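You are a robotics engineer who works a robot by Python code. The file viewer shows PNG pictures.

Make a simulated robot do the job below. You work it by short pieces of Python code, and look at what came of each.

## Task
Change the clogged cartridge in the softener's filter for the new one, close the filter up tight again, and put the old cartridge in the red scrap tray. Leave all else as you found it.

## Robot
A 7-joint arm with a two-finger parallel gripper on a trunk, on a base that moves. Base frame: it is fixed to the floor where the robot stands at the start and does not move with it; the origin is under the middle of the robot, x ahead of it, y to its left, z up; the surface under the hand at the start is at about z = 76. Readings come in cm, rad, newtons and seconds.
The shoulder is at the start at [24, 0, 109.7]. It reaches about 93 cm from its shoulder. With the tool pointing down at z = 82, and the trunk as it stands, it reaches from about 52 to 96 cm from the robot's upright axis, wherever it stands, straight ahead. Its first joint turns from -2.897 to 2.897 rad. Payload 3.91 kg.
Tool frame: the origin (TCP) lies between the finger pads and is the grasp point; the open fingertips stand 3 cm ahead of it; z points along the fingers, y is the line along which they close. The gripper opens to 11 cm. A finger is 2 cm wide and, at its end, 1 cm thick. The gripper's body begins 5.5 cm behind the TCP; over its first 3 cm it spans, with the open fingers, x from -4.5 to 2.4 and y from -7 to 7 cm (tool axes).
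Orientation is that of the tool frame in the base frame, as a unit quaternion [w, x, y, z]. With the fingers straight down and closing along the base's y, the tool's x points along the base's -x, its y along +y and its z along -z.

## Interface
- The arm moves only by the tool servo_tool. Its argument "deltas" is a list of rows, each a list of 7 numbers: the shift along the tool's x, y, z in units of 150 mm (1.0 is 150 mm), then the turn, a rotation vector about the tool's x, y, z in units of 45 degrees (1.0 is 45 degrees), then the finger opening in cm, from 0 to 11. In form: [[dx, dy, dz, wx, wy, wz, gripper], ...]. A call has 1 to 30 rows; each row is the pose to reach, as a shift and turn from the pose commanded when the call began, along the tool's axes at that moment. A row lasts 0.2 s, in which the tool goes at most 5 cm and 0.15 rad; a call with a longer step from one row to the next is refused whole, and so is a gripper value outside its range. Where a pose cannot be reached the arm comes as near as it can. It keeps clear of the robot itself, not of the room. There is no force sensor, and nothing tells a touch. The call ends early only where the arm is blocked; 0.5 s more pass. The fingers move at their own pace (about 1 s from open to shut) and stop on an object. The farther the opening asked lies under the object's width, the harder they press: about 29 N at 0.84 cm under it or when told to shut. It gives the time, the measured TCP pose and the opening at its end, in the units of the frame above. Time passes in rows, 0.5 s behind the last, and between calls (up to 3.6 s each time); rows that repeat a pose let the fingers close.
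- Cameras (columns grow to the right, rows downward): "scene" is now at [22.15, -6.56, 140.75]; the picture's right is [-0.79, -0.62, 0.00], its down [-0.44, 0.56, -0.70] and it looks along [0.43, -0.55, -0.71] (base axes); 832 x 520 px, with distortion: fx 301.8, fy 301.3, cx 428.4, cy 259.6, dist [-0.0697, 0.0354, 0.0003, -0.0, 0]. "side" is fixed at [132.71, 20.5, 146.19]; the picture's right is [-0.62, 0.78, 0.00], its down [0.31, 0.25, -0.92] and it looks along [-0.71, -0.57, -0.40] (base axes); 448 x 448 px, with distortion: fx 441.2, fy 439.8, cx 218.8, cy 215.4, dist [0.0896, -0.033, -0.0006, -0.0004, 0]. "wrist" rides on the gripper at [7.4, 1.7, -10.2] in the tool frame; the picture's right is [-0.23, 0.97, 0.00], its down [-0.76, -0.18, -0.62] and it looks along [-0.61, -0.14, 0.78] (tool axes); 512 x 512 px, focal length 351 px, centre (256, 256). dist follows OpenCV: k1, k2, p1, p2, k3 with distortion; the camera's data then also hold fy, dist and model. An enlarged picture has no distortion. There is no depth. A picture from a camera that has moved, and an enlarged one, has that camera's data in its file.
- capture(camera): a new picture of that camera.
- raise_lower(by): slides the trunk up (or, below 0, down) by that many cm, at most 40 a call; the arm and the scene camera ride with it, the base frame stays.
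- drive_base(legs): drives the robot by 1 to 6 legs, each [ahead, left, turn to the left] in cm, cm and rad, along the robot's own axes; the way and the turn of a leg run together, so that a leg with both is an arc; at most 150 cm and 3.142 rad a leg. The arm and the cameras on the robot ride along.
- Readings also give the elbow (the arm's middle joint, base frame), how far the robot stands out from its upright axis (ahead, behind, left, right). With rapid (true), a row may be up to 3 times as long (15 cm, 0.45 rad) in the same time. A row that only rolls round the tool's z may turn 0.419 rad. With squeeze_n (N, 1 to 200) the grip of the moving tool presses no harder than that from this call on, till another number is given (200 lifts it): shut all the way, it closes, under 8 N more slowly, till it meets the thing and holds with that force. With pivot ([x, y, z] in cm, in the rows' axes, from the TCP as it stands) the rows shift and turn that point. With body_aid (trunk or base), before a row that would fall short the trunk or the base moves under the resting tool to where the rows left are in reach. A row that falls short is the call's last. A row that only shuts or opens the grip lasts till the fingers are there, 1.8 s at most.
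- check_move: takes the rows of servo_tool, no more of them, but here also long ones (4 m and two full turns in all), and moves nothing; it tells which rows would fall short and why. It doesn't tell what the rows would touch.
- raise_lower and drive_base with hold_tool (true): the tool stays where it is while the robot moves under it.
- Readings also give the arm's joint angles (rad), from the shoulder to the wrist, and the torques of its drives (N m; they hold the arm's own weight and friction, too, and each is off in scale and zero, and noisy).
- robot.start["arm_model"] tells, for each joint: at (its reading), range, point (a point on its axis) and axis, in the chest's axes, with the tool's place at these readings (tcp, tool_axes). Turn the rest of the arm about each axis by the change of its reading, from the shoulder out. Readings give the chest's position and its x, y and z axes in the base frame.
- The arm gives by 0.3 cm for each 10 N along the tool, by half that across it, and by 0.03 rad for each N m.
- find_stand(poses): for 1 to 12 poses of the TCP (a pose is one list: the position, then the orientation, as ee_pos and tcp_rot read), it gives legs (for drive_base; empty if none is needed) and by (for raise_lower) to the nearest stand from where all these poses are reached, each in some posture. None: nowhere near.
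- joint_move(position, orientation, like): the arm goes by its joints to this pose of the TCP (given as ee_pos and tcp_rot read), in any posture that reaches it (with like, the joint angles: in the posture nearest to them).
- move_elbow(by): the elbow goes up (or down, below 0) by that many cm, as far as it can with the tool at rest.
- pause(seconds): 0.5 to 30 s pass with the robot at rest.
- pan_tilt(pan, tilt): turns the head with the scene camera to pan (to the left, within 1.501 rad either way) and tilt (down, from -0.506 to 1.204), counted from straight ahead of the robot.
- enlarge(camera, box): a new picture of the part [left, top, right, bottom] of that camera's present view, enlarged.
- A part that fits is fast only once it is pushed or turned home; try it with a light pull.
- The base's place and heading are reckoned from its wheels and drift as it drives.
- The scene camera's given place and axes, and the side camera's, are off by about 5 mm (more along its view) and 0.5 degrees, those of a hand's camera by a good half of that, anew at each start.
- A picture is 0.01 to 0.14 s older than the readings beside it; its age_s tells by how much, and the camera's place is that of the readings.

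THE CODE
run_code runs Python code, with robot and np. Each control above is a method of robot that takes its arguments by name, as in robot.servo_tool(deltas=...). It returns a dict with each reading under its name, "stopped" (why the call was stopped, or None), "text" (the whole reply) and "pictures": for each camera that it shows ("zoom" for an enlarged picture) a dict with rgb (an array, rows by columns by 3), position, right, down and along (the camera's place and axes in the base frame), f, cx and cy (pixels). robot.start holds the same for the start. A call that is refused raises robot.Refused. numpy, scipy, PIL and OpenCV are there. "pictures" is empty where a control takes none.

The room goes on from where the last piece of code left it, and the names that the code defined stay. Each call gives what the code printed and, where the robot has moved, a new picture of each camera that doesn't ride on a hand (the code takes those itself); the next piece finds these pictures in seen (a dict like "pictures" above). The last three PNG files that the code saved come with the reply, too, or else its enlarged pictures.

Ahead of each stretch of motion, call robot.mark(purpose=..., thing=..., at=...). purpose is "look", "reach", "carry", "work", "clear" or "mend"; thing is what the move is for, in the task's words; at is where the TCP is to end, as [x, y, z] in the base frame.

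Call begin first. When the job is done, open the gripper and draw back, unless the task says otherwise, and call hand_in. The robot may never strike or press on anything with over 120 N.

Request:
begin()

```text
The code runs in /workdir/runs/start0.
time: 0.0
ee_pos: [65.38, 4.51, 107.95]
tcp_rot: [0.001, 0.0, 1.0, 0.0]
opening: 11.0
joint angles: [-1.115, 1.759, 1.187, 1.97, 1.237, 1.841, 2.204]
joint torques: [0.22, 13.84, -7.29, -1.61, -0.21, 0.23, 0.06]
elbow: [42.59, 30.29, 117.95]
trunk travel left (down, up): [-61.2, 7.1]
robot x, y, heading: [-0.09, -0.1, -0.003]
stands out: [70.5, 34.0, 36.8, 34.0]
chest position: [14.05, -0.01, 109.55]
chest axes: [[1.0, 0.0, 0.0], [0.0, 1.0, 0.0], [0.0, 0.0, 1.0]]
head pan, tilt: [-0.906, 0.794]
at 0 s; pictures: scene, side
```

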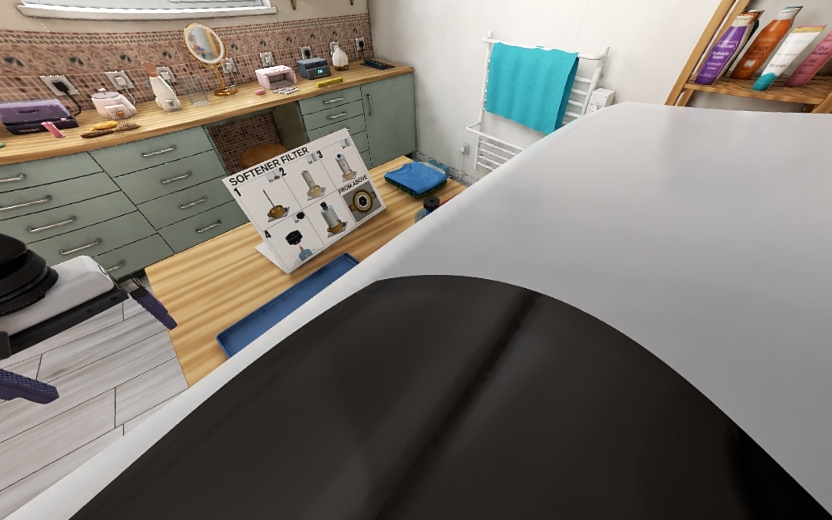

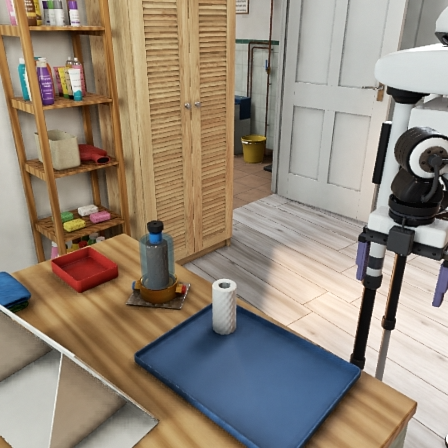

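```python
print({k:v for k,v in robot.start.items() if k not in('pictures',)})
r=robot.enlarge(camera="scene", box=[215,115,395,285])
r2=robot.enlarge(camera="side", box=[110,205,210,320])
r3=robot.capture(camera="wrist")
from PIL import Image
def sv(r,name,cam=None):
    p=r['pictures']; k=cam or list(p)[0]
    Image.fromarray(p[k]['rgb']).save(name); return p[k]
a=sv(r,'a.png');b=sv(r2,'b.png');c=sv(r3,'c.png')
for p in (a,b,c): print({k:v for k,v in p.items() if k!='rgb'}, p['rgb'].shape)
```

```text
{'stopped': None, 'text': 'time: 0.0\nee_pos: [65.38, 4.51, 107.95]\ntcp_rot: [0.001, 0.0, 1.0, 0.0]\nopening: 11.0\njoint angles: [-1.115, 1.759, 1.187, 1.97, 1.237, 1.841, 2.204]\njoint torques: [0.22, 13.84, -7.29, -1.61, -0.21, 0.23, 0.06]\nelbow: [42.59, 30.29, 117.95]\ntrunk travel left (down, up): [-61.2, 7.1]\nrobot x, y, heading: [-0.09, -0.1, -0.003]\nstands out: [70.5, 34.0, 36.8, 34.0]\nchest position: [14.05, -0.01, 109.55]\nchest axes: [[1.0, 0.0, 0.0], [0.0, 1.0, 0.0], [0.0, 0.0, 1.0]]\nhead pan, tilt: [-0.906, 0.794]', 'time': 0.0, 'ee_pos': [65.38, 4.51, 107.95], 'tcp_rot': [0.001, 0.0, 1.0, 0.0], 'opening': 11.0, 'joint angles': [-1.115, 1.759, 1.187, 1.97, 1.237, 1.841, 2.204], 'joint torques': [0.22, 13.84, -7.29, -1.61, -0.21, 0.23, 0.06], 'elbow': [42.59, 30.29, 117.95], 'trunk travel left (down, up)': [-61.2, 7.1], 'robot x, y, heading': [-0.09, -0.1, -0.003], 'stands out': [70.5, 34.0, 36.8, 34.0], 'chest position': [14.05, -0.01, 109.55], 'chest axes': [[1.0, 0.0, 0.0], [0.0, 1.0, 0.0], [0.0, 0.0, 1.0]], 'head pan, tilt': [-0.906, 0.794], 'arm_model': {'at': [-1.11509, 1.75877, 1.18613, 1.96978, 1.23744, 1.84132, 2.20453], 'range': [[-2.86234, 2.86234], [-1.15192, 2.16421], [-2.56563, 2.56563], [0.03491, 2.56563], [-2.86234, 2.86234], [-2.00713,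 2.00713], [-3.00197, 3.00197]], 'point': [[10.0, 0.0, 10.0], [10.0, 0.0, 0.0], [14.67, 9.53, 2.02], [28.39, 30.09, 8.03], [37.47, 23.37, 12.22], [51.44, 4.36, 18.76], [51.44, 4.36, 11.76]], 'axis': [[0.0, 0.0, -1.0], [0.8979, -0.4402, 0.0], [0.4324, 0.8821, 0.1869], [0.4133, -0.0097, -0.9106], [0.5705, -0.7766, 0.2672], [0.8059, 0.5921, 0.0001], [0.0001, 0.0, -1.0]], 'slides': [False, False, False, False, False, False, False], 'tcp': [51.44, 4.36, -1.74], 'tool_axes': [[-1.0, 0.0001, -0.0001], [0.0001, 1.0, 0.0], [0.0001, 0.0, -1.0]]}}
{'position': array([ 22.15,  -6.56, 140.75]), 'right': array([-0.7871, -0.6169,  0.    ]), 'down': array([-0.4396,  0.5609, -0.7015]), 'along': array([ 0.4328, -0.5521, -0.7126]), 'f': 889.0, 'cx': 790.2, 'cy': 441.4, 'age_s': 0.054} (518, 832, 3)
{'position': array([132.71,  20.5 , 146.19]), 'right': array([-0.625 ,  0.7807,  0.    ]), 'down': array([ 0.3146,  0.2519, -0.9152]), 'along': array([-0.7144, -0.572 , -0.403 ]), 'f': 1721.1, 'cx': 451.9, 'cy': 40.5, 'age_s': 0.069} (448, 448, 3)
{'position': array([ 58.06,   6.14, 118.21]), 'right': array([2.268e-01, 9.739e-01, 8.000e-04]), 'down': array([ 0.7616, -0.1779,  0.623 ]), 'along': array([ 0.6069, -0.1408, -0.7821]), 'f': 351.1, 'cx': 256.0, 'cy': 256.0, 'age_s': 0.044} (512, 512, 3)
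at 0 s; pictures: a.png, b.png, c.png
```

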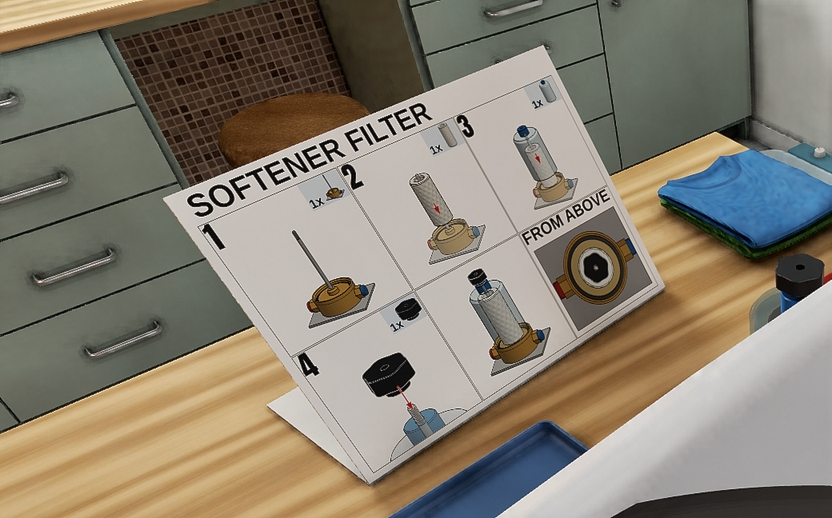

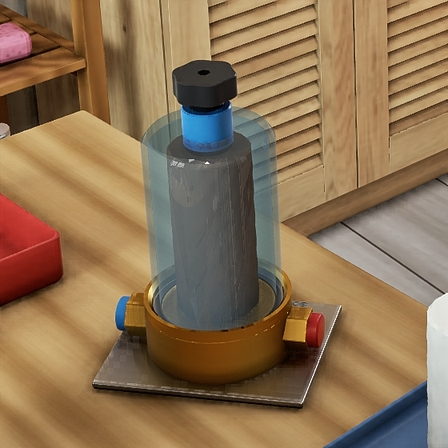

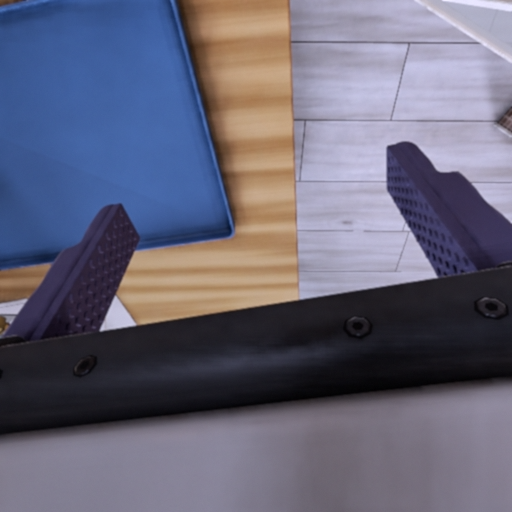

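```python
r=robot.enlarge(camera="scene", box=[245,170,325,275]);a=sv(r,'a.png')
r=robot.enlarge(camera="scene", box=[300,130,390,200]);a=sv(r,'b.png')
r=robot.enlarge(camera="scene", box=[305,175,390,245]);a=sv(r,'c.png')
```

```text
at 0 s; pictures: a.png, b.png, c.png
```

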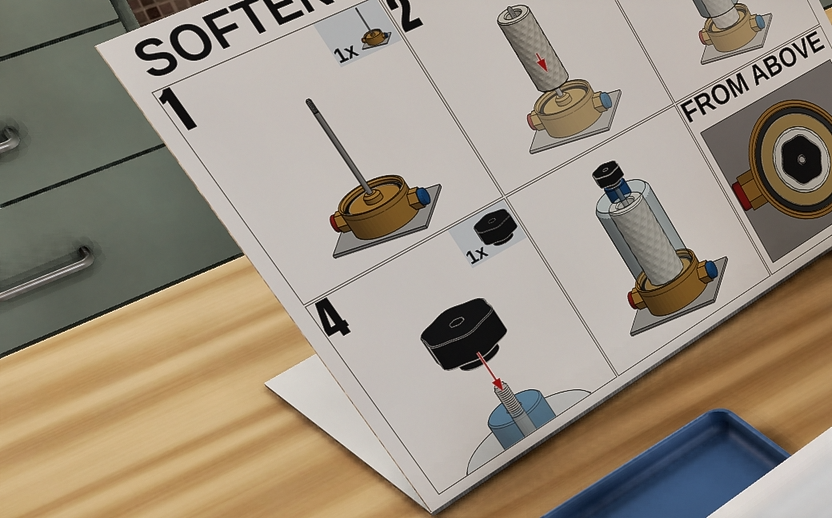

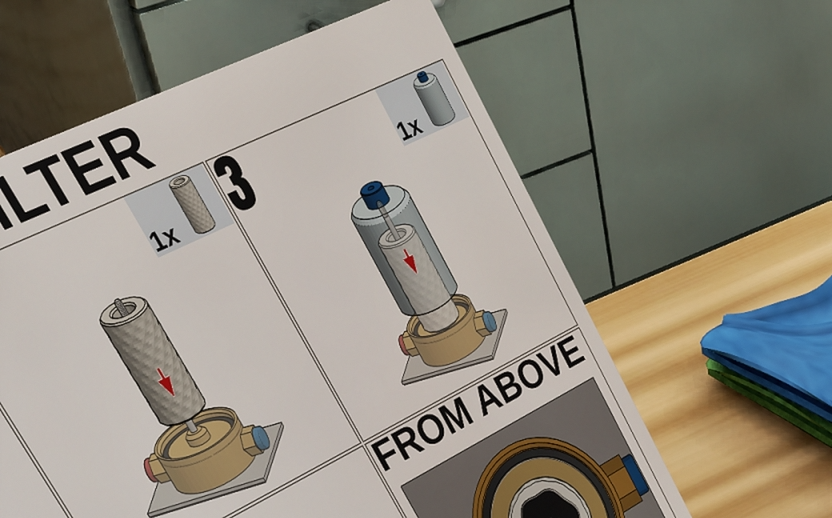

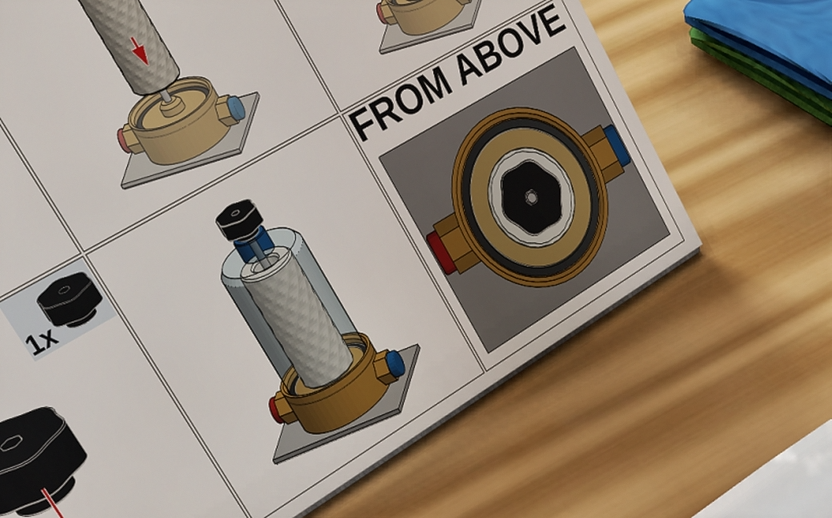

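```python
import cv2
from scipy.spatial.transform import Rotation as R
def ray(p,u,v):
    if 'dist' in p and p.get('dist') is not None:
        K=np.array([[p['f'],0,p['cx']],[0,p.get('fy',p['f']),p['cy']],[0,0,1.]])
        x,y=cv2.undistortPoints(np.array([[[u,v]]],float),K,np.array(p['dist'],float))[0,0]
    else:
        x=(u-p['cx'])/p['f'];y=(v-p['cy'])/p['f']
    d=np.array(p['right'])*x+np.array(p['down'])*y+np.array(p['along'])
    return np.array(p['position'],float),d/np.linalg.norm(d)
def onz(p,u,v,z):
    o,d=ray(p,u,v);return o+d*(z-o[2])/d[2]
def tri(*obs):
    A=np.zeros((3,3));b=np.zeros(3);rs=[ray(*o) for o in obs]
    for o,d in rs:
        M=np.eye(3)-np.outer(d,d);A+=M;b+=M@o
    X=np.linalg.solve(A,b)
    return X,[round(float(np.linalg.norm(np.cross(X-o,d))),2) for o,d in rs]
def proj(p,X):
    X=np.array(X,float)-p['position'];z=X@p['along'];x=X@p['right']/z;y=X@p['down']/z
    if 'dist' in p and p.get('dist') is not None:
        k1,k2,p1,p2,k3=p['dist'];r2=x*x+y*y;s=1+k1*r2+k2*r2**2+k3*r2**3
        x,y=x*s+2*p1*x*y+p2*(r2+2*x*x),y*s+p1*(r2+2*y*y)+2*p2*x*y
    return np.array([p['cx']+p['f']*x,p['cy']+p.get('fy',p['f'])*y])
S0=robot.start['pictures']
print({k:{kk:vv for kk,vv in v.items() if kk!='rgb'} for k,v in S0.items()})
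r=robot.enlarge(camera="scene", box=[405,185,455,225]);a=sv(r,'a.png')
r=robot.enlarge(camera="side", box=[125,212,190,277]);b=sv(r,'b.png')
r=robot.enlarge(camera="side", box=[185,268,265,348]);c=sv(r,'c.png')
for p in (a,b,c): print({k:v for k,v in p.items() if k!='rgb'}, p['rgb'].shape)
print(tri((S0['scene'],431,201),(S0['side'],155,225)))
```

```text
{'scene': {'position': array([ 22.15,  -6.56, 140.75]), 'right': array([-0.7871, -0.6169,  0.    ]), 'down': array([-0.4396,  0.5609, -0.7015]), 'along': array([ 0.4328, -0.5521, -0.7126]), 'f': 301.8, 'cx': 428.4, 'cy': 259.6, 'fy': 301.3, 'dist': array([-0.0697,  0.0354,  0.0003, -0.    ,  0.    ]), 'model': 'radial', 'age_s': 0.054}, 'wrist': {'position': array([ 58.06,   6.14, 118.21]), 'right': array([2.268e-01, 9.739e-01, 8.000e-04]), 'down': array([ 0.7616, -0.1779,  0.623 ]), 'along': array([ 0.6069, -0.1408, -0.7821]), 'f': 351.1, 'cx': 256.0, 'cy': 256.0, 'age_s': 0.044}, 'side': {'position': array([132.71,  20.5 , 146.19]), 'right': array([-0.625 ,  0.7807,  0.    ]), 'down': array([ 0.3146,  0.2519, -0.9152]), 'along': array([-0.7144, -0.572 , -0.403 ]), 'f': 441.2, 'cx': 218.8, 'cy': 215.4, 'fy': 439.8, 'dist': array([ 0.0896, -0.033 , -0.0006, -0.0004,  0.    ]), 'model': 'radial', 'age_s': 0.069}}
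{'position': array([ 22.15,  -6.56, 140.75]), 'right': array([-0.7871, -0.6169,  0.    ]), 'down': array([-0.4396,  0.5609, -0.7015]), 'along': array([ 0.4328, -0.5521, -0.7126]), 'f': 3870.6, 'cx': 395.3, 'cy': 963.3, 'age_s': 0.054} (518, 832, 3)
{'position': array([132.71,  20.5 , 146.19]), 'right': array([-0.625 ,  0.7807,  0.    ]), 'down': array([ 0.3146,  0.2519, -0.9152]), 'along': array([-0.7144, -0.572 , -0.403 ]), 'f': 3038.2, 'cx': 644.3, 'cy': 23.2, 'age_s': 0.069} (448, 448, 3)
{'position': array([132.71,  20.5 , 146.19]), 'right': array([-0.625 ,  0.7807,  0.    ]), 'down': array([ 0.3146,  0.2519, -0.9152]), 'along': array([-0.7144, -0.572 , -0.403 ]), 'f': 2473.3, 'cx': 189.2, 'cy': -294.0, 'age_s': 0.069} (448, 448, 3)
(array([ 61.32191298, -57.76958413,  97.01668965]), [0.37, 0.37])
at 0 s; pictures: a.png, b.png, c.png
```

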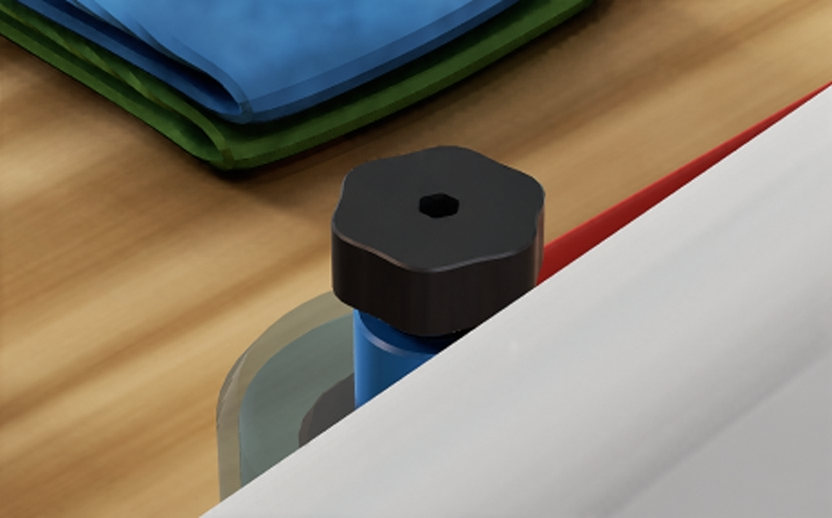

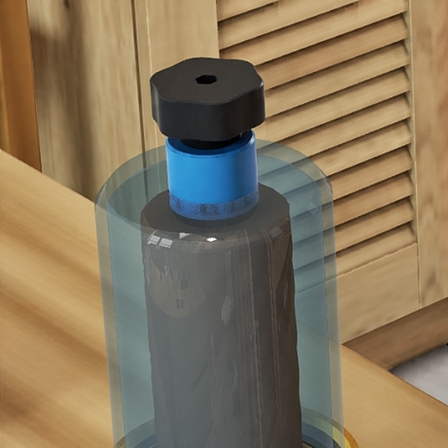

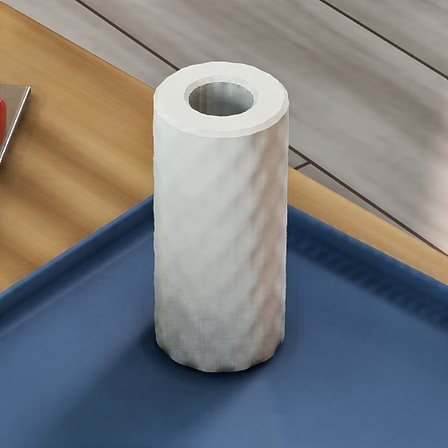

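```python
K,e=tri((a,438,205),(b,206,79));print(K,e)
sd=S0['side']
for n,uv in dict(plate_fl=(125,303),plate_fr=(182,309),plate_br=(191,284),red1=(51,262),red2=(88,247),red3=(118,266),red4=(79,283),blue1=(134,355),blue2=(227,298),blue3=(361,370),tbl1=(125,233),tbl2=(417,402),tbl0=(14,272),newc=(224,329)).items():
    print(n,onz(sd,*uv,76).round(1), onz(sd,*uv,79).round(1))
sc=S0['scene']
for n,uv in dict(blueA=(217,336),blueB=(348,253),t1=(145,268),t2=(404,155),card1=(288,274),card2=(386,208),card3=(255,247)).items():
    print(n,onz(sc,*uv,76).round(1), onz(sc,*uv,78).round(1))
w=S0['wrist']
for n,uv in dict(blueA=(233,237),e1=(290,10),e2=(298,290)).items():
    print(n,onz(w,*uv,76).round(1), onz(w,*uv,78).round(1))
print(tri((sc,217,336),(w,233,237)))
d=(K-b['position'])@b['along']; print('scale',d/b['f'], 'knob w',(265-150)*d/b['f'],'neck',(257-167)*d/b['f'],'bowl',(338-95)*d/b['f'],'cart',(295-141)*d/b['f'])
```

```text
[ 61.12657918 -57.8609219   97.25630128] [0.48, 0.48]
plate_fl [ 70.2 -62.1  76. ] [ 72.9 -58.5  79. ]
plate_fr [ 62.7 -48.1  76. ] [ 65.6 -45.2  79. ]
plate_br [ 52.1 -54.4  76. ] [ 55.6 -51.2  79. ]
red1 [ 69.8 -97.5  76. ] [ 72.5 -92.5  79. ]
red2 [ 56.5 -97.   76. ] [ 59.8 -91.9  79. ]
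red3 [ 58.6 -79.1  76. ] [ 61.7 -74.8  79. ]
red4 [ 71.8 -80.3  76. ] [ 74.4 -76.   79. ]
blue1 [ 82.2 -44.7  76. ] [ 84.4 -41.9  79. ]
blue2 [ 51.2 -41.9  76. ] [ 54.7 -39.2  79. ]
blue3 [54.3 -2.7 76. ] [57.6 -1.7 79. ]
tbl1 [ 41.8 -95.6  76. ] [ 45.6 -90.7  79. ]
tbl2 [55.6  9.1 76. ] [58.9  9.6 79. ]
tbl0 [  80.  -100.7   76. ] [ 82.2 -95.5  79. ]
newc [ 62.2 -34.3  76. ] [ 65.2 -31.9  79. ]
blueA [86.2 -3.7 76. ] [84.2 -3.8 78. ]
blueB [ 82.8 -43.6  76. ] [ 80.9 -42.5  78. ]
t1 [126.9  -0.9  76. ] [123.7  -1.1  78. ]
t2 [ 112.4 -103.4   76. ] [ 109.6 -100.4   78. ]
card1 [ 90.  -26.8  76. ] [ 87.9 -26.2  78. ]
card2 [ 89.9 -68.   76. ] [ 87.8 -66.1  78. ]
card3 [108.8 -26.9  76. ] [106.1 -26.3  78. ]
blueA [86.6 -3.9 76. ] [85.2 -3.5 78. ]
e1 [61.4  8.8 76. ] [61.2  8.7 78. ]
e2 [99.5  3.7 76. ] [97.5  3.8 78. ]
(array([86.456086  , -3.83753494, 75.91531546]), [0.17, 0.17])
scale 0.038075809276087585 knob w 4.378718066750072 neck 3.4268228348478824 bowl 9.252421654089282 cart 5.863674628517487
at 0 s; pictures: none, as the robot has not moved
```

```python
AM=robot.start['arm_model']
q0=np.array(AM['at']);PT=np.array(AM['point']);AX=np.array(AM['axis']);AX/=np.linalg.norm(AX,axis=1)[:,None];RG=np.array(AM['range'])
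def fk(q):
    p=np.array(AM['tcp'],float);M=np.array(AM['tool_axes']).T.copy();el=PT[3].copy()
    for i in range(6,-1,-1):
        Q=R.from_rotvec(AX[i]*(q[i]-q0[i])).as_matrix()
        p=PT[i]+Q@(p-PT[i]);M=Q@M
        if i<3: el=PT[i]+Q@(el-PT[i])
    return p,M,el
from scipy.optimize import least_squares
def Rdown(yaw):  # yaw: ccw seen from above, 0 = start orientation
    return R.from_euler('z',yaw).as_matrix()@np.diag([-1.,1,-1])
def ik(p,M,qi):
    def f(q):
        a,B,_=fk(q)
        return np.r_[a-p,30*R.from_matrix(B@M.T).as_rotvec(),0.05*(q-qi)]
    s=least_squares(f,np.clip(qi,RG[:,0]+1e-3,RG[:,1]-1e-3),bounds=(RG[:,0],RG[:,1]))
    return s.x,np.linalg.norm(s.fun[:6])
for dx in (64,70,76):
  for dy in (-30,0,30):
    for z in (80,97,117):
        q,e=ik(np.array([dx-14.05,dy,z-109.55]),Rdown(0),q0);print(dx,dy,z,q.round(2),round(e,2),(fk(q)[2]+[14,0,109.5]).round(0))
for n,uv in dict(ward=(232,266),ward2=(185,268),door=(275,194),door2=(365,222)).items(): print(n,onz(sd,*uv,0).round(0))
qd=[0,0,1,0]
print(robot.find_stand(poses=[[61,-58,97]+qd,[61,-58,118]+qd,[67,-84,90]+qd,[62,-34,89]+qd,[74,-28,93]+qd,[64,-19,80]+qd]))
```

```text
64 -30 80 [-0.26  1.37  1.64  1.78  1.78  1.55  1.62] 0.0 [ 59.   6. 102.]
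64 -30 97 [-0.26  1.69  1.46  1.79  1.43  1.65  1.6 ] 0.0 [ 59.   6. 114.]
64 -30 117 [-0.21  2.03  1.3   1.51  1.11  1.84  1.72] 0.0 [ 56.   3. 126.]
64 0 80 [-1.09  1.41  1.74  2.13  1.79  1.52  2.08] 0.0 [ 44.  30. 103.]
64 0 97 [-1.07  1.63  1.38  2.14  1.41  1.7   2.06] 0.0 [ 44.  30. 112.]
64 0 117 [-1.02  1.92  1.06  1.86  1.06  1.92  2.12] 0.0 [ 44.  27. 123.]
64 30 80 [-1.54  1.47  1.72  1.78  1.7   1.45  2.89] 0.0 [ 29.  36. 105.]
64 30 97 [-1.53  1.59  1.39  1.79  1.51  1.75  2.88] 0.0 [ 29.  36. 111.]
64 30 117 [-1.44  1.86  1.13  1.51  1.28  2.01  2.93] 0.0 [ 32.  33. 121.]
70 -30 80 [-0.23  1.39  1.62  1.58  1.75  1.52  1.77] 0.0 [ 59.   4. 103.]
70 -30 97 [-0.22  1.67  1.47  1.59  1.47  1.67  1.76] 0.0 [ 60.   4. 114.]
70 -30 117 [-0.14  1.99  1.33  1.3   1.21  1.89  1.87] 0.0 [ 57.   1. 125.]
70 0 80 [-0.98  1.41  1.7   1.93  1.76  1.51  2.18] 0.0 [ 47.  28. 103.]
70 0 97 [-0.97  1.64  1.41  1.94  1.45  1.7   2.16] 0.0 [ 47.  28. 112.]
70 0 117 [-0.9   1.92  1.14  1.66  1.16  1.94  2.23] 0.0 [ 47.  24. 123.]
70 30 80 [-1.38  1.45  1.68  1.58  1.69  1.46  2.92] 0.0 [ 34.  34. 105.]
70 30 97 [-1.37  1.62  1.42  1.59  1.52  1.73  2.92] 0.0 [ 35.  35. 112.]
70 30 117 [-1.26  1.88  1.19  1.3   1.35  2.01  2.99] 0.0 [ 37.  31. 122.]
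76 -30 80 [-0.16  1.41  1.61  1.35  1.72  1.5   1.94] 0.0 [ 60.   2. 104.]
76 -30 97 [-0.16  1.67  1.48  1.36  1.5   1.68  1.94] 0.0 [ 60.   2. 113.]
76 -30 117 [-0.04  1.96  1.37  1.03  1.32  1.93  2.06] 0.0 [ 57.  -2. 124.]
76 0 80 [-0.86  1.42  1.67  1.7   1.73  1.5   2.29] 0.0 [ 50.  25. 104.]
76 0 97 [-0.86  1.64  1.43  1.71  1.48  1.7   2.28] 0.0 [ 50.  25. 113.]
76 0 117 [-0.77  1.92  1.22  1.43  1.25  1.95  2.36] 0.0 [ 50.  21. 123.]
76 30 80 [-1.2   1.44  1.65  1.35  1.68  1.46  2.99] 0.0 [ 40.  32. 105.]
76 30 97 [-1.2   1.64  1.44  1.36  1.53  1.71  2.98] 0.0 [ 40.  32. 112.]
76 30 117 [-1.09  1.86  1.2   1.12  1.46  2.01  3.  ] 1.73 [ 43.  29. 121.]
ward [ -68. -129.    0.]
ward2 [ -47. -151.    0.]
door [-197. -177.    0.]
door2 [-188.  -89.    0.]
{'stopped': None, 'text': 'legs: [[7.5, -37.5, 0.0]]\nby: 0.0', 'legs': [[7.5, -37.5, 0.0]], 'by': 0.0, 'pictures': {}}
at 0 s; pictures: scene, side
```

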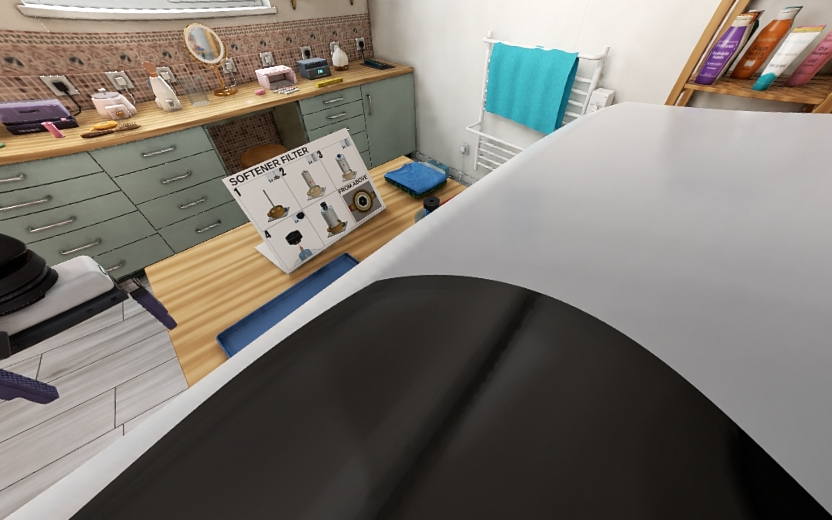

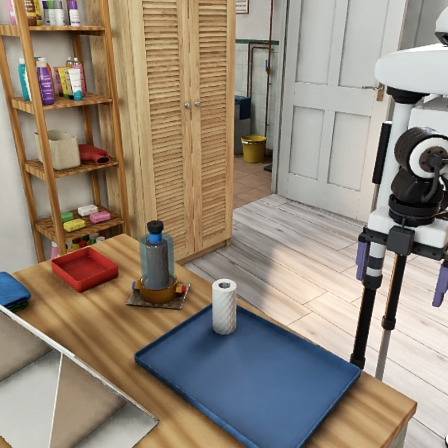

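```python
def show(r):
    print({k:r[k] for k in ('stopped','time','ee_pos','tcp_rot','opening','joint angles','joint torques','robot x, y, heading','chest position') if k in r})
robot.mark(purpose="reach",thing="softener's filter nut",at=[56.4,-45.5,108])
r=robot.drive_base(legs=[[-9,-50,0]]);show(r)
r=robot.pan_tilt(pan=-0.1,tilt=0.7);show(r);last=r
r=robot.capture(camera='wrist');W1=sv(r,'a.png');print({k:v for k,v in W1.items() if k!='rgb'})
```

```text
{'stopped': None, 'time': 4.5, 'ee_pos': [56.51, -45.27, 107.91], 'tcp_rot': [0.0, -0.002, 1.0, 0.001], 'opening': 11.0, 'joint angles': [-1.115, 1.759, 1.187, 1.97, 1.237, 1.841, 2.204], 'joint torques': [0.09, 13.53, -7.41, -1.41, -0.2, 0.29, 0.1], 'robot x, y, heading': [-8.81, -50.05, 0.007], 'chest position': [5.11, -49.7, 109.65]}
{'stopped': None, 'time': 6.0, 'ee_pos': [56.6, -45.28, 107.93], 'tcp_rot': [0.0, -0.002, 1.0, 0.001], 'opening': 11.0, 'joint angles': [-1.115, 1.759, 1.187, 1.97, 1.237, 1.841, 2.204], 'joint torques': [0.06, 13.92, -7.41, -1.59, -0.18, 0.27, 0.15], 'robot x, y, heading': [-8.81, -50.07, 0.007], 'chest position': [5.11, -49.72, 109.56]}
{'position': array([ 49.15, -43.57, 118.22]), 'right': array([ 0.2244,  0.9745, -0.0014]), 'down': array([ 0.7612, -0.1743,  0.6247]), 'along': array([ 0.6085, -0.1413, -0.7809]), 'f': 351.1, 'cx': 256.0, 'cy': 256.0, 'age_s': 0.026}
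at 6 s; pictures: scene, side, a.png
```

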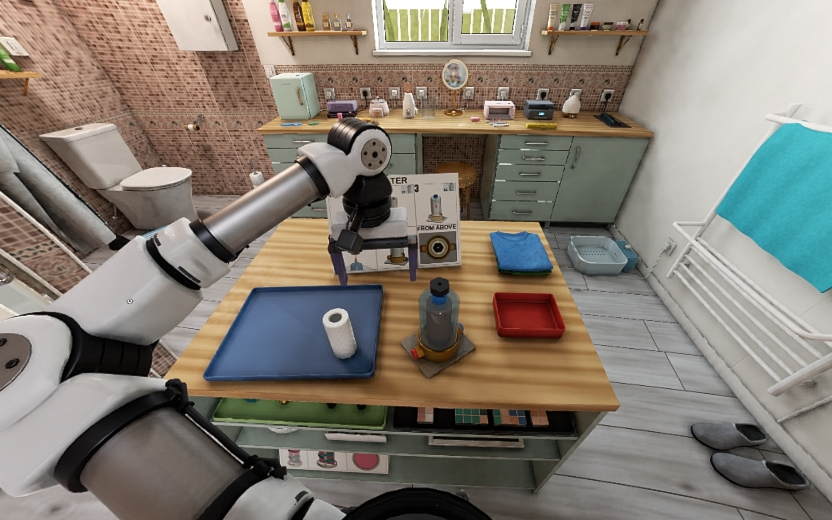

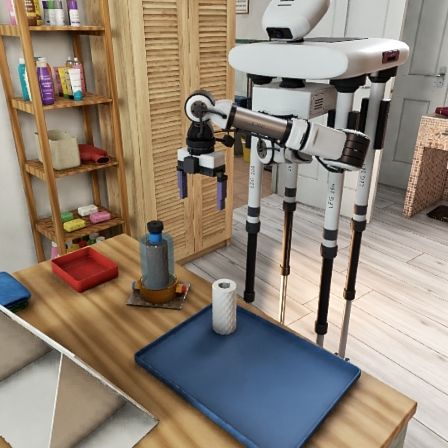

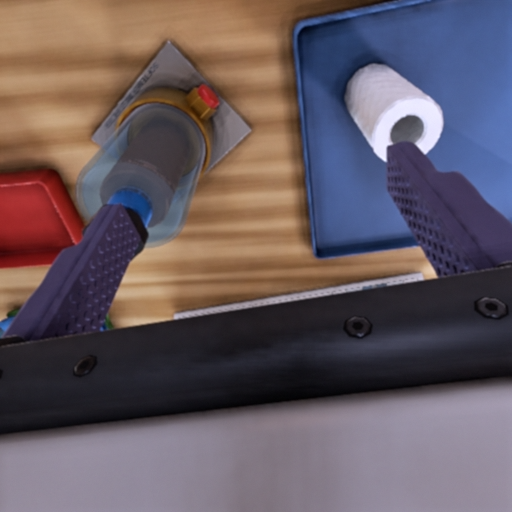

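```python
SC=seen['scene'];print({k:v for k,v in SC.items() if k!='rgb'})
def zoom(cam,box,name=None):
    r=robot.enlarge(camera=cam,box=[int(round(x)) for x in box]);p=r['pictures']['zoom']
    if name: Image.fromarray(p['rgb']).save(name)
    return p
Z1=zoom('scene',[395,270,485,382],'a.png')
Z2=zoom('scene',[410,272,470,312],'b.png')
Z3=zoom('scene',[305,300,375,365],'c.png')
for p in (Z1,Z2,Z3): print({k:v for k,v in p.items() if k in('f','cx','cy')})
```

```text
{'position': array([ 16.83, -50.65, 141.57]), 'right': array([-0.0969, -0.9953,  0.    ]), 'down': array([-0.64  ,  0.0623, -0.7659]), 'along': array([ 0.7623, -0.0743, -0.643 ]), 'f': 301.8, 'cx': 428.4, 'cy': 259.6, 'fy': 301.3, 'dist': array([-0.0697,  0.0354,  0.0003, -0.    ,  0.    ]), 'model': 'radial', 'age_s': 0.035}
{'f': 1376.2, 'cx': 362.1, 'cy': -47.7}
{'f': 3895.0, 'cx': 265.3, 'cy': -161.0}
{'f': 2339.9, 'cx': 1110.6, 'cy': -314.8}
at 6 s; pictures: a.png, b.png, c.png
```

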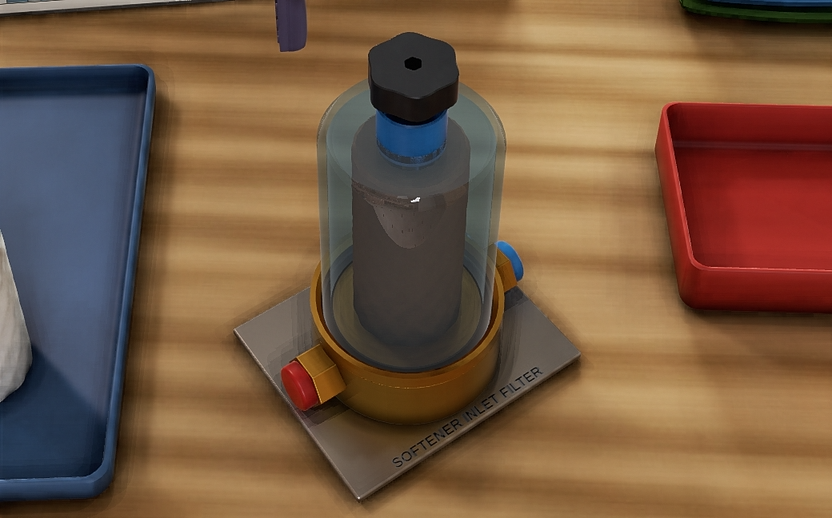

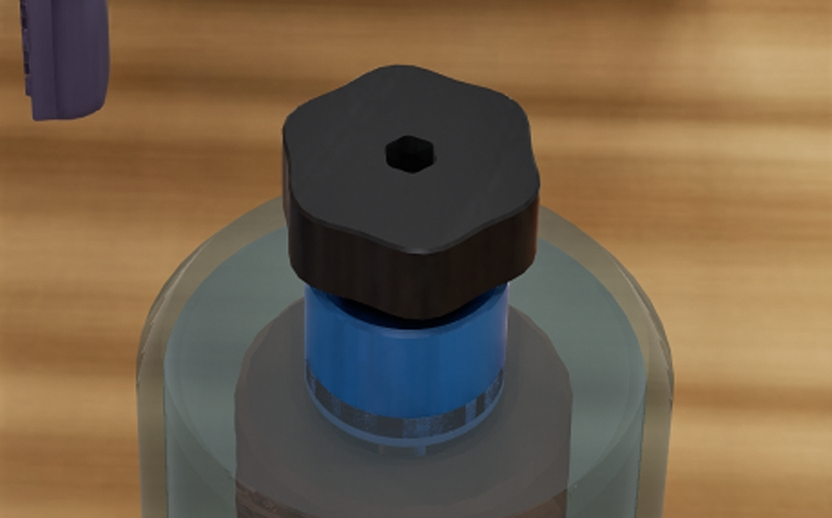

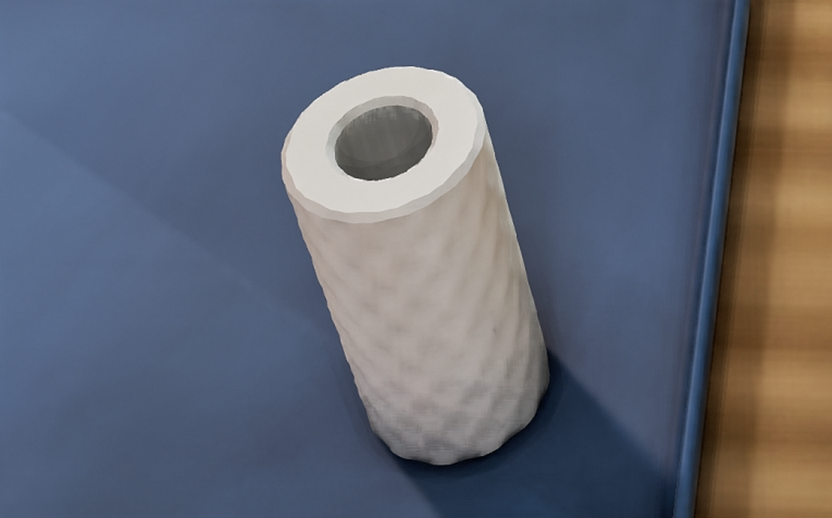

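```python
from PIL import ImageDraw
def pose(r):
    q=r['tcp_rot'];return np.array(r['ee_pos'],float),R.from_quat([q[1],q[2],q[3],q[0]]).as_matrix()
P,M=pose(last)
def overlay(p,pts,name,scale=1,col=(255,0,0)):
    im=Image.fromarray(p['rgb']).resize((int(p['rgb'].shape[1]*scale),int(p['rgb'].shape[0]*scale)),Image.LANCZOS);d=ImageDraw.Draw(im)
    for X in pts:
        u,v=(proj(p,X)+0.5)*scale-0.5;d.ellipse([u-1.5,v-1.5,u+1.5,v+1.5],fill=col)
    im.save(name)
def tips(P,M,op=11,zt=3):
    return [P+M@np.array([x,s*(op/2+t),zt]) for s in(-1,1) for x in(-1,1) for t in (0,1)]
F1=zoom('scene',[325,240,425,295]);F2=zoom('side',[170,160,235,225]);F3=zoom('wrist',[60,60,460,460])
overlay(F1,tips(P,M),'a.png',1.5);overlay(F2,tips(P,M),'b.png',2);overlay(F3,tips(P,M),'c.png',2)
print(tri((Z2,410,154),(b,206,79)),tri((Z2,410,154),(a,438,205)))
```

```text
(array([ 61.28266874, -57.58066601,  97.61086553]), [0.38, 0.38]) (array([ 60.97654023, -57.28909973,  97.27446473]), [0.19, 0.19])
at 6 s; pictures: a.png, b.png, c.png
```

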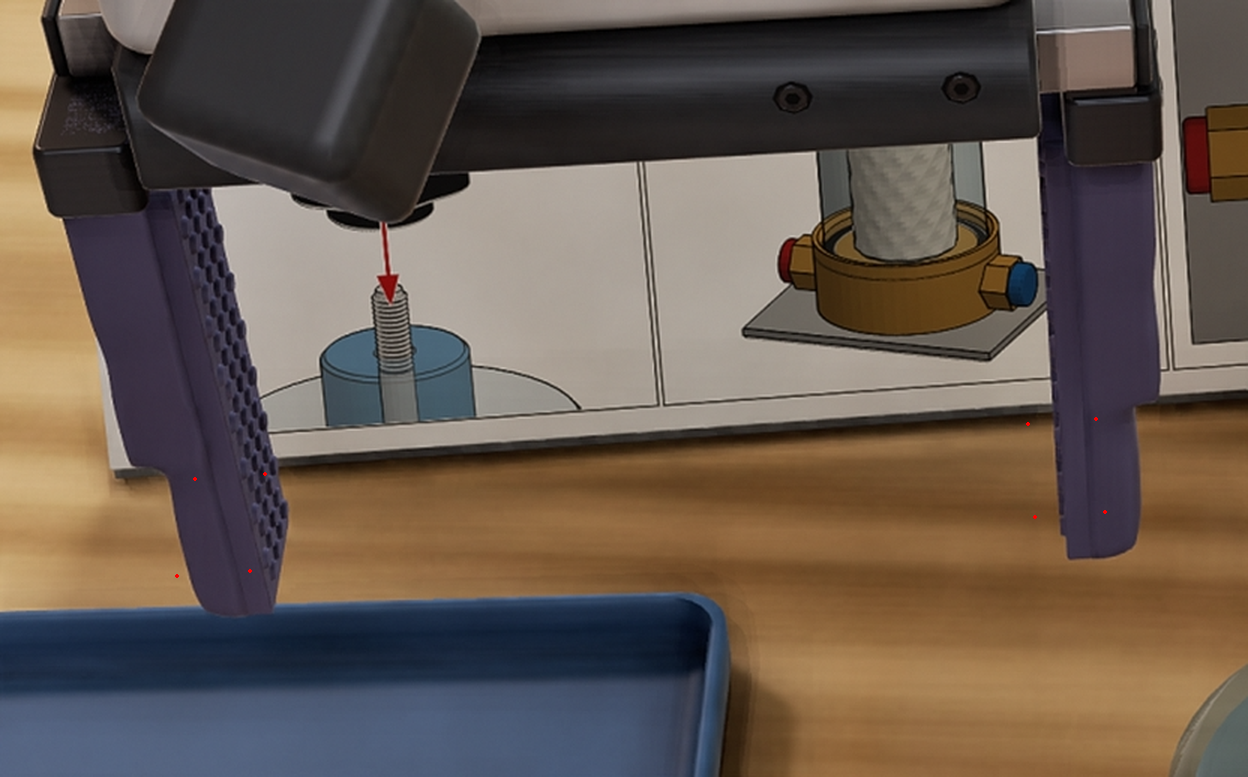

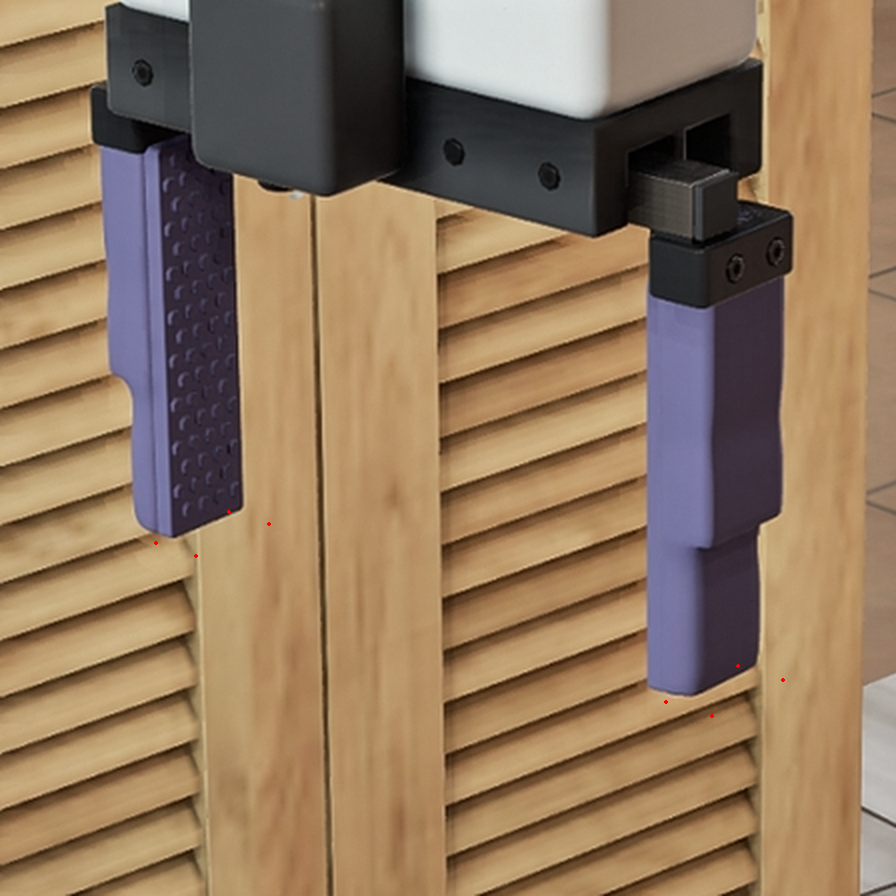

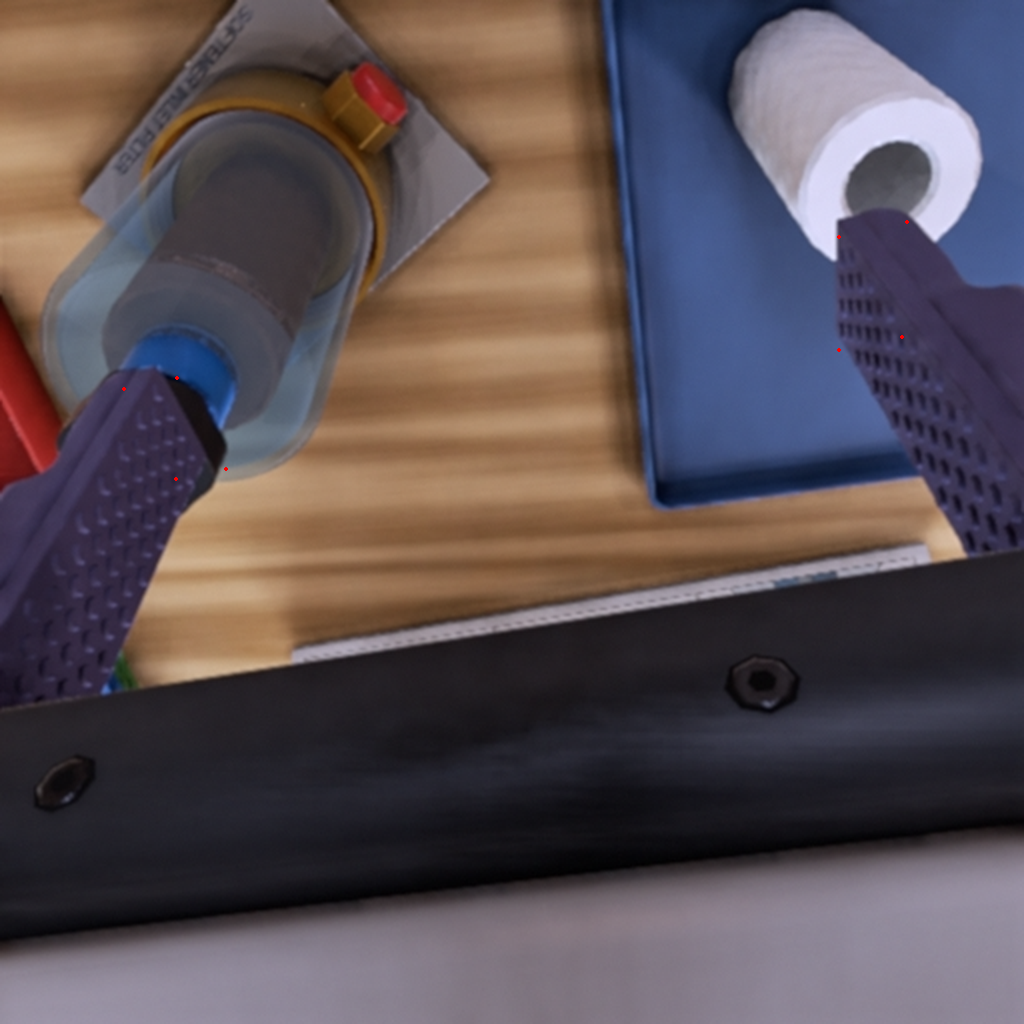

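```python
# observations: (cam, picture, u, v, point) ; point = name (unknown) or known 3D
OBS=[]
def corr(p,cam,c):
    x=c[cam];q=dict(p)
    B=np.array([p['right'],p['down'],p['along']],float).T
    B2=B@R.from_rotvec(x[3:]).as_matrix()
    q['position']=np.array(p['position'],float)+B@x[:3];q['right'],q['down'],q['along']=B2.T
    return q
SIG=dict(scene=[.5,.5,.8,.009,.009,.009],side=[.8,.8,1.0,.011,.011,.011],wrist=[.3,.3,.4,.005,.005,.005])
CAMS=['scene','side','wrist']
def bundle(init,verbose=True):
    names=list(init)
    def unpack(x):
        c={k:x[6*i:6*i+6] for i,k in enumerate(CAMS)};pts={n:x[18+3*i:21+3*i] for i,n in enumerate(names)};return c,pts
    def f(x,det=False):
        c,pts=unpack(x);res=[]
        for cam,p,u,v,X,s in OBS:
            X=pts[X] if isinstance(X,str) else X
            q=corr(p,cam,c);dist=(X-q['position'])@q['along']
            res+=list((proj(q,X)-[u,v])/q['f']*dist/(1 if det else s))
        if det:return np.array(res).reshape(-1,2)
        for k in CAMS: res+=list(c[k]/SIG[k])
        return np.array(res)
    x0=np.r_[np.zeros(18),np.concatenate([init[n] for n in names])]
    s=least_squares(f,x0);c,pts=unpack(s.x)
    if verbose:
        for o,e in zip(OBS,f(s.x,True)): print(o[0],o[4] if isinstance(o[4],str) else 'tip',e.round(2),end='; ')
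        print();print({k:v.round(3) for k,v in c.items()});print({k:v.round(2) for k,v in pts.items()})
    return c,pts
def T(x,y,z,P_=None,M_=None): return (P if P_ is None else P_)+(M if M_ is None else M_)@np.array([x,y,z],float)
OBS+=[('scene',F1,274/1.5,611/1.5,T(1,5.5,3),.1),('scene',F1,289/1.5,520/1.5,T(-1,5.5,3),.1),('scene',F1,1066/1.5,558/1.5,T(1,-5.5,3),.1),
('side',F2,173/2,537/2,T(-1,-5.5,3),.1),('side',F2,243/2,508/2,T(1,-5.5,3),.1),('side',F2,648/2,689/2,T(-1,5.5,3),.1),
('wrist',F3,837/2,221/2,T(1,5.5,3),.07),('wrist',F3,838/2,335/2,T(-1,5.5,3),.07),('wrist',F3,160/2,369/2,T(1,-5.5,3),.07),('wrist',F3,214/2,468/2,T(-1,-5.5,3),.07)]
OBS+=[('scene',Z2,410,154,'knob',.05),('side',b,206,79,'knob',.05),('scene',Z3,384,137,'new',.05),('side',c,220,96,'new',.05),('wrist',F3,889/2,181/2,'new',.1)]
OBS+=[('scene',Z1,234,331,'plA',.08),('wrist',F3,490/2,179/2,'plA',.1),('scene',Z1,581,353,'plC',.08),('wrist',F3,81/2,200/2,'plC',.1),('scene',Z1,360,499,'plB',.08),('wrist',W1,168.5,40,'plB',.15)]
G1=zoom('side',[115,265,200,315],'a.png')
init=dict(knob=np.array([61,-57.5,97.3]),new=np.array([62,-34,89.]),plA=np.array([62,-48,76.]),plC=np.array([62,-68,76.]),plB=np.array([52,-55,76.]))
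C,PTS=bundle(init)
def rect(p,center,z,half,n=600):
    g=np.linspace(half,-half,n);X,Y=np.meshgrid(center[0]+g,center[1]+g,indexing='ij')
    D=np.stack([X,Y,np.full_like(X,z)],-1)-p['position'];zz=D@p['along']
    u=p['cx']+p['f']*(D@p['right'])/zz;v=p['cy']+p['f']*(D@p['down'])/zz
    return cv2.remap(p['rgb'],u.astype(np.float32),v.astype(np.float32),cv2.INTER_CUBIC)
im=rect(corr(Z2,'scene',C),PTS['knob'],PTS['knob'][2],3)
im=(255*(im/255.)**0.6).astype(np.uint8);Image.fromarray(im).save('b.png')
```

```text
scene tip [0.03 0.03]; scene tip [ 0.03 -0.07]; scene tip [-0.06 -0.02]; side tip [-0.02  0.02]; side tip [ 0.05 -0.02]; side tip [-0.07 -0.01]; wrist tip [0.02 0.  ]; wrist tip [0.01 0.04]; wrist tip [0.02 0.01]; wrist tip [-0.02 -0.09]; scene knob [ 0.01 -0.01]; side knob [0.01 0.  ]; scene new [-0.    0.01]; side new [ 0. -0.]; wrist new [-0.    0.05]; scene plA [ 0. -0.]; wrist plA [ 0. -0.]; scene plC [-0.01  0.01]; wrist plC [-0.01  0.01]; scene plB [-0.01  0.01]; wrist plB [-0.04  0.03]; 
{'scene': array([-0.157, -0.497,  0.136,  0.001, -0.004,  0.003]), 'side': array([-0.084,  0.016,  0.609, -0.002,  0.004, -0.008]), 'wrist': array([ 0.152,  0.054,  0.327, -0.004, -0.002,  0.004])}
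{'knob': array([ 61.59, -56.91,  97.76]), 'new': array([ 62.18, -33.65,  88.94]), 'plA': array([ 63.58, -47.38,  75.63]), 'plC': array([ 60.05, -66.46,  75.9 ]), 'plB': array([ 52.58, -53.46,  76.23])}
at 6 s; pictures: a.png, b.png
```

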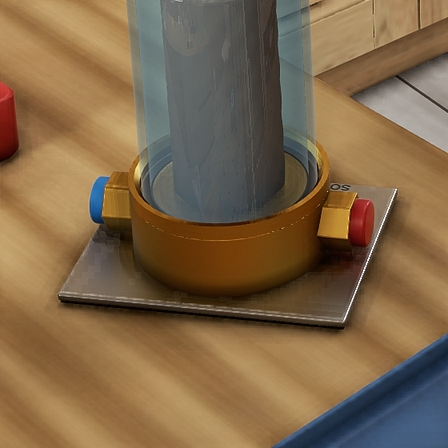

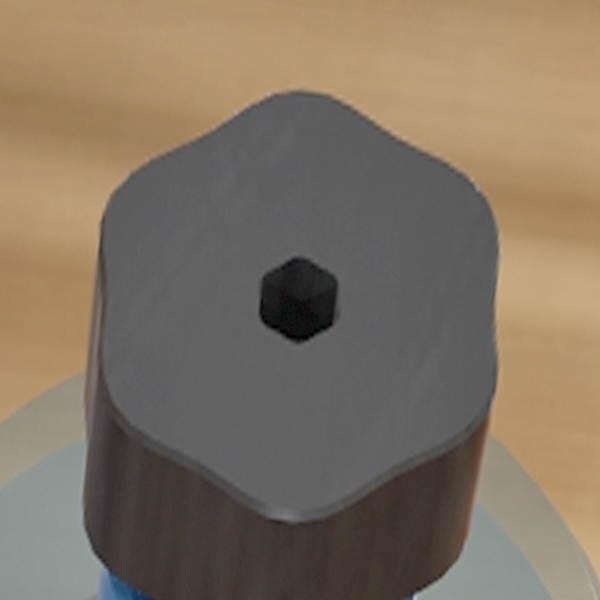

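```python
ST=dict(P=np.array([56.55,-45.28,107.92]),yaw=0.004,op=11.0)
LOG=[]
def rows_for(seq):
    P0,M0=ST['P'],Rdown(ST['yaw']);rows=[]
    for x,y,z,yaw,op in seq:
        d=M0.T@(np.array([x,y,z])-P0)/15.
        rows.append([float(d[0]),float(d[1]),float(d[2]),0.,0.,float(-(yaw-ST['yaw'])/(np.pi/4)),float(np.clip(op,0,11))])
    return rows
def cur(): return np.r_[ST['P'],ST['yaw'],ST['op']]
def run(seq,**kw):
    global last
    seq=[np.array(s,float) for s in seq]
    while seq:
        part,seq=seq[:30],seq[30:]
        r=robot.servo_tool(deltas=rows_for(part),**kw);last=r
        ST.update(P=part[-1][:3].copy(),yaw=float(part[-1][3]),op=float(part[-1][4]))
        p,m=pose(r);e=R.from_matrix(m@Rdown(ST['yaw']).T).as_rotvec()
        LOG.append((cur(),p,e,r['opening'],r['joint angles'],r['joint torques']))
        print('t',r['time'],'cmd',cur().round(2),'err',(p-ST['P']).round(2),'rot',e.round(3),'open',r['opening'],'q7',r['joint angles'][6],'tau',r['joint torques'],'stopped',r['stopped'])
        if r['stopped']:
            print(r['text']);break
    return r
def path(wps,v=3.6,w=0.13,rad=3.0,ramp=2.0,start=None):
    """rounded polyline through (x,y,z,yaw,op); eased at both ends"""
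    W=[cur() if start is None else np.array(start,float)]+[np.array(x,float) for x in wps]
    pts=[W[0]]
    for i in range(1,len(W)-1):
        a,b_,c_=W[i-1],W[i],W[i+1];la=np.linalg.norm((b_-a)[:3]);lb=np.linalg.norm((c_-b_)[:3])
        r_=min(rad,la/2,lb/2)
        if r_<1e-6: pts.append(b_);continue
        s=b_+(a-b_)*r_/la;e=b_+(c_-b_)*r_/lb
        for t in np.linspace(0,1,9): pts.append((1-t)**2*s+2*t*(1-t)*b_+t*t*e)
    pts.append(W[-1]);pts=np.array(pts);D=np.diff(pts,axis=0)
    L=np.maximum(np.maximum(np.linalg.norm(D[:,:3],axis=1)/v,np.abs(D[:,3])/w),1e-6);S=np.r_[0,np.cumsum(L)]
    n=int(np.ceil(S[-1]+ramp));rp=min(ramp,n/2)
    t=np.linspace(0,n,n*20+1);vel=np.minimum(1,np.minimum(t,n-t)/rp);s=np.r_[0,np.cumsum((vel[1:]+vel[:-1])/2)];s=s/s[-1]*S[-1]
    return [np.array([np.interp(x,S,pts[:,k]) for k in range(5)]) for x in s[20::20]]
AXY=np.array([61.6,-56.9])
robot.mark(purpose="reach",thing="filter's nut",at=[61.6,-56.9,102.5])
r=run(path([[61.0,-55.5,106,0.004,7.0],[*AXY,102.5,0.004,6.0]]))
P,M=pose(r)
H1=zoom('scene',[400,255,480,310]);H2=zoom('side',[125,190,190,255]);H3=zoom('wrist',[130,90,390,350])
overlay(H1,tips(P,M,r['opening']),'a.png',1.5);overlay(H2,tips(P,M,r['opening']),'b.png',2);overlay(H3,tips(P,M,r['opening']),'c.png',2)
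```

```text
t 8.3 cmd [ 61.6 -56.9 102.5   0.    6. ] err [-0.04  0.05  0.01] rot [0.004 0.    0.002] open 5.96 q7 2.059 tau [-0.06, 14.67, -8.02, -2.05, -0.14, 0.27, 0.09] stopped None
at 8 s; pictures: scene, side, a.png, b.png, c.png
```

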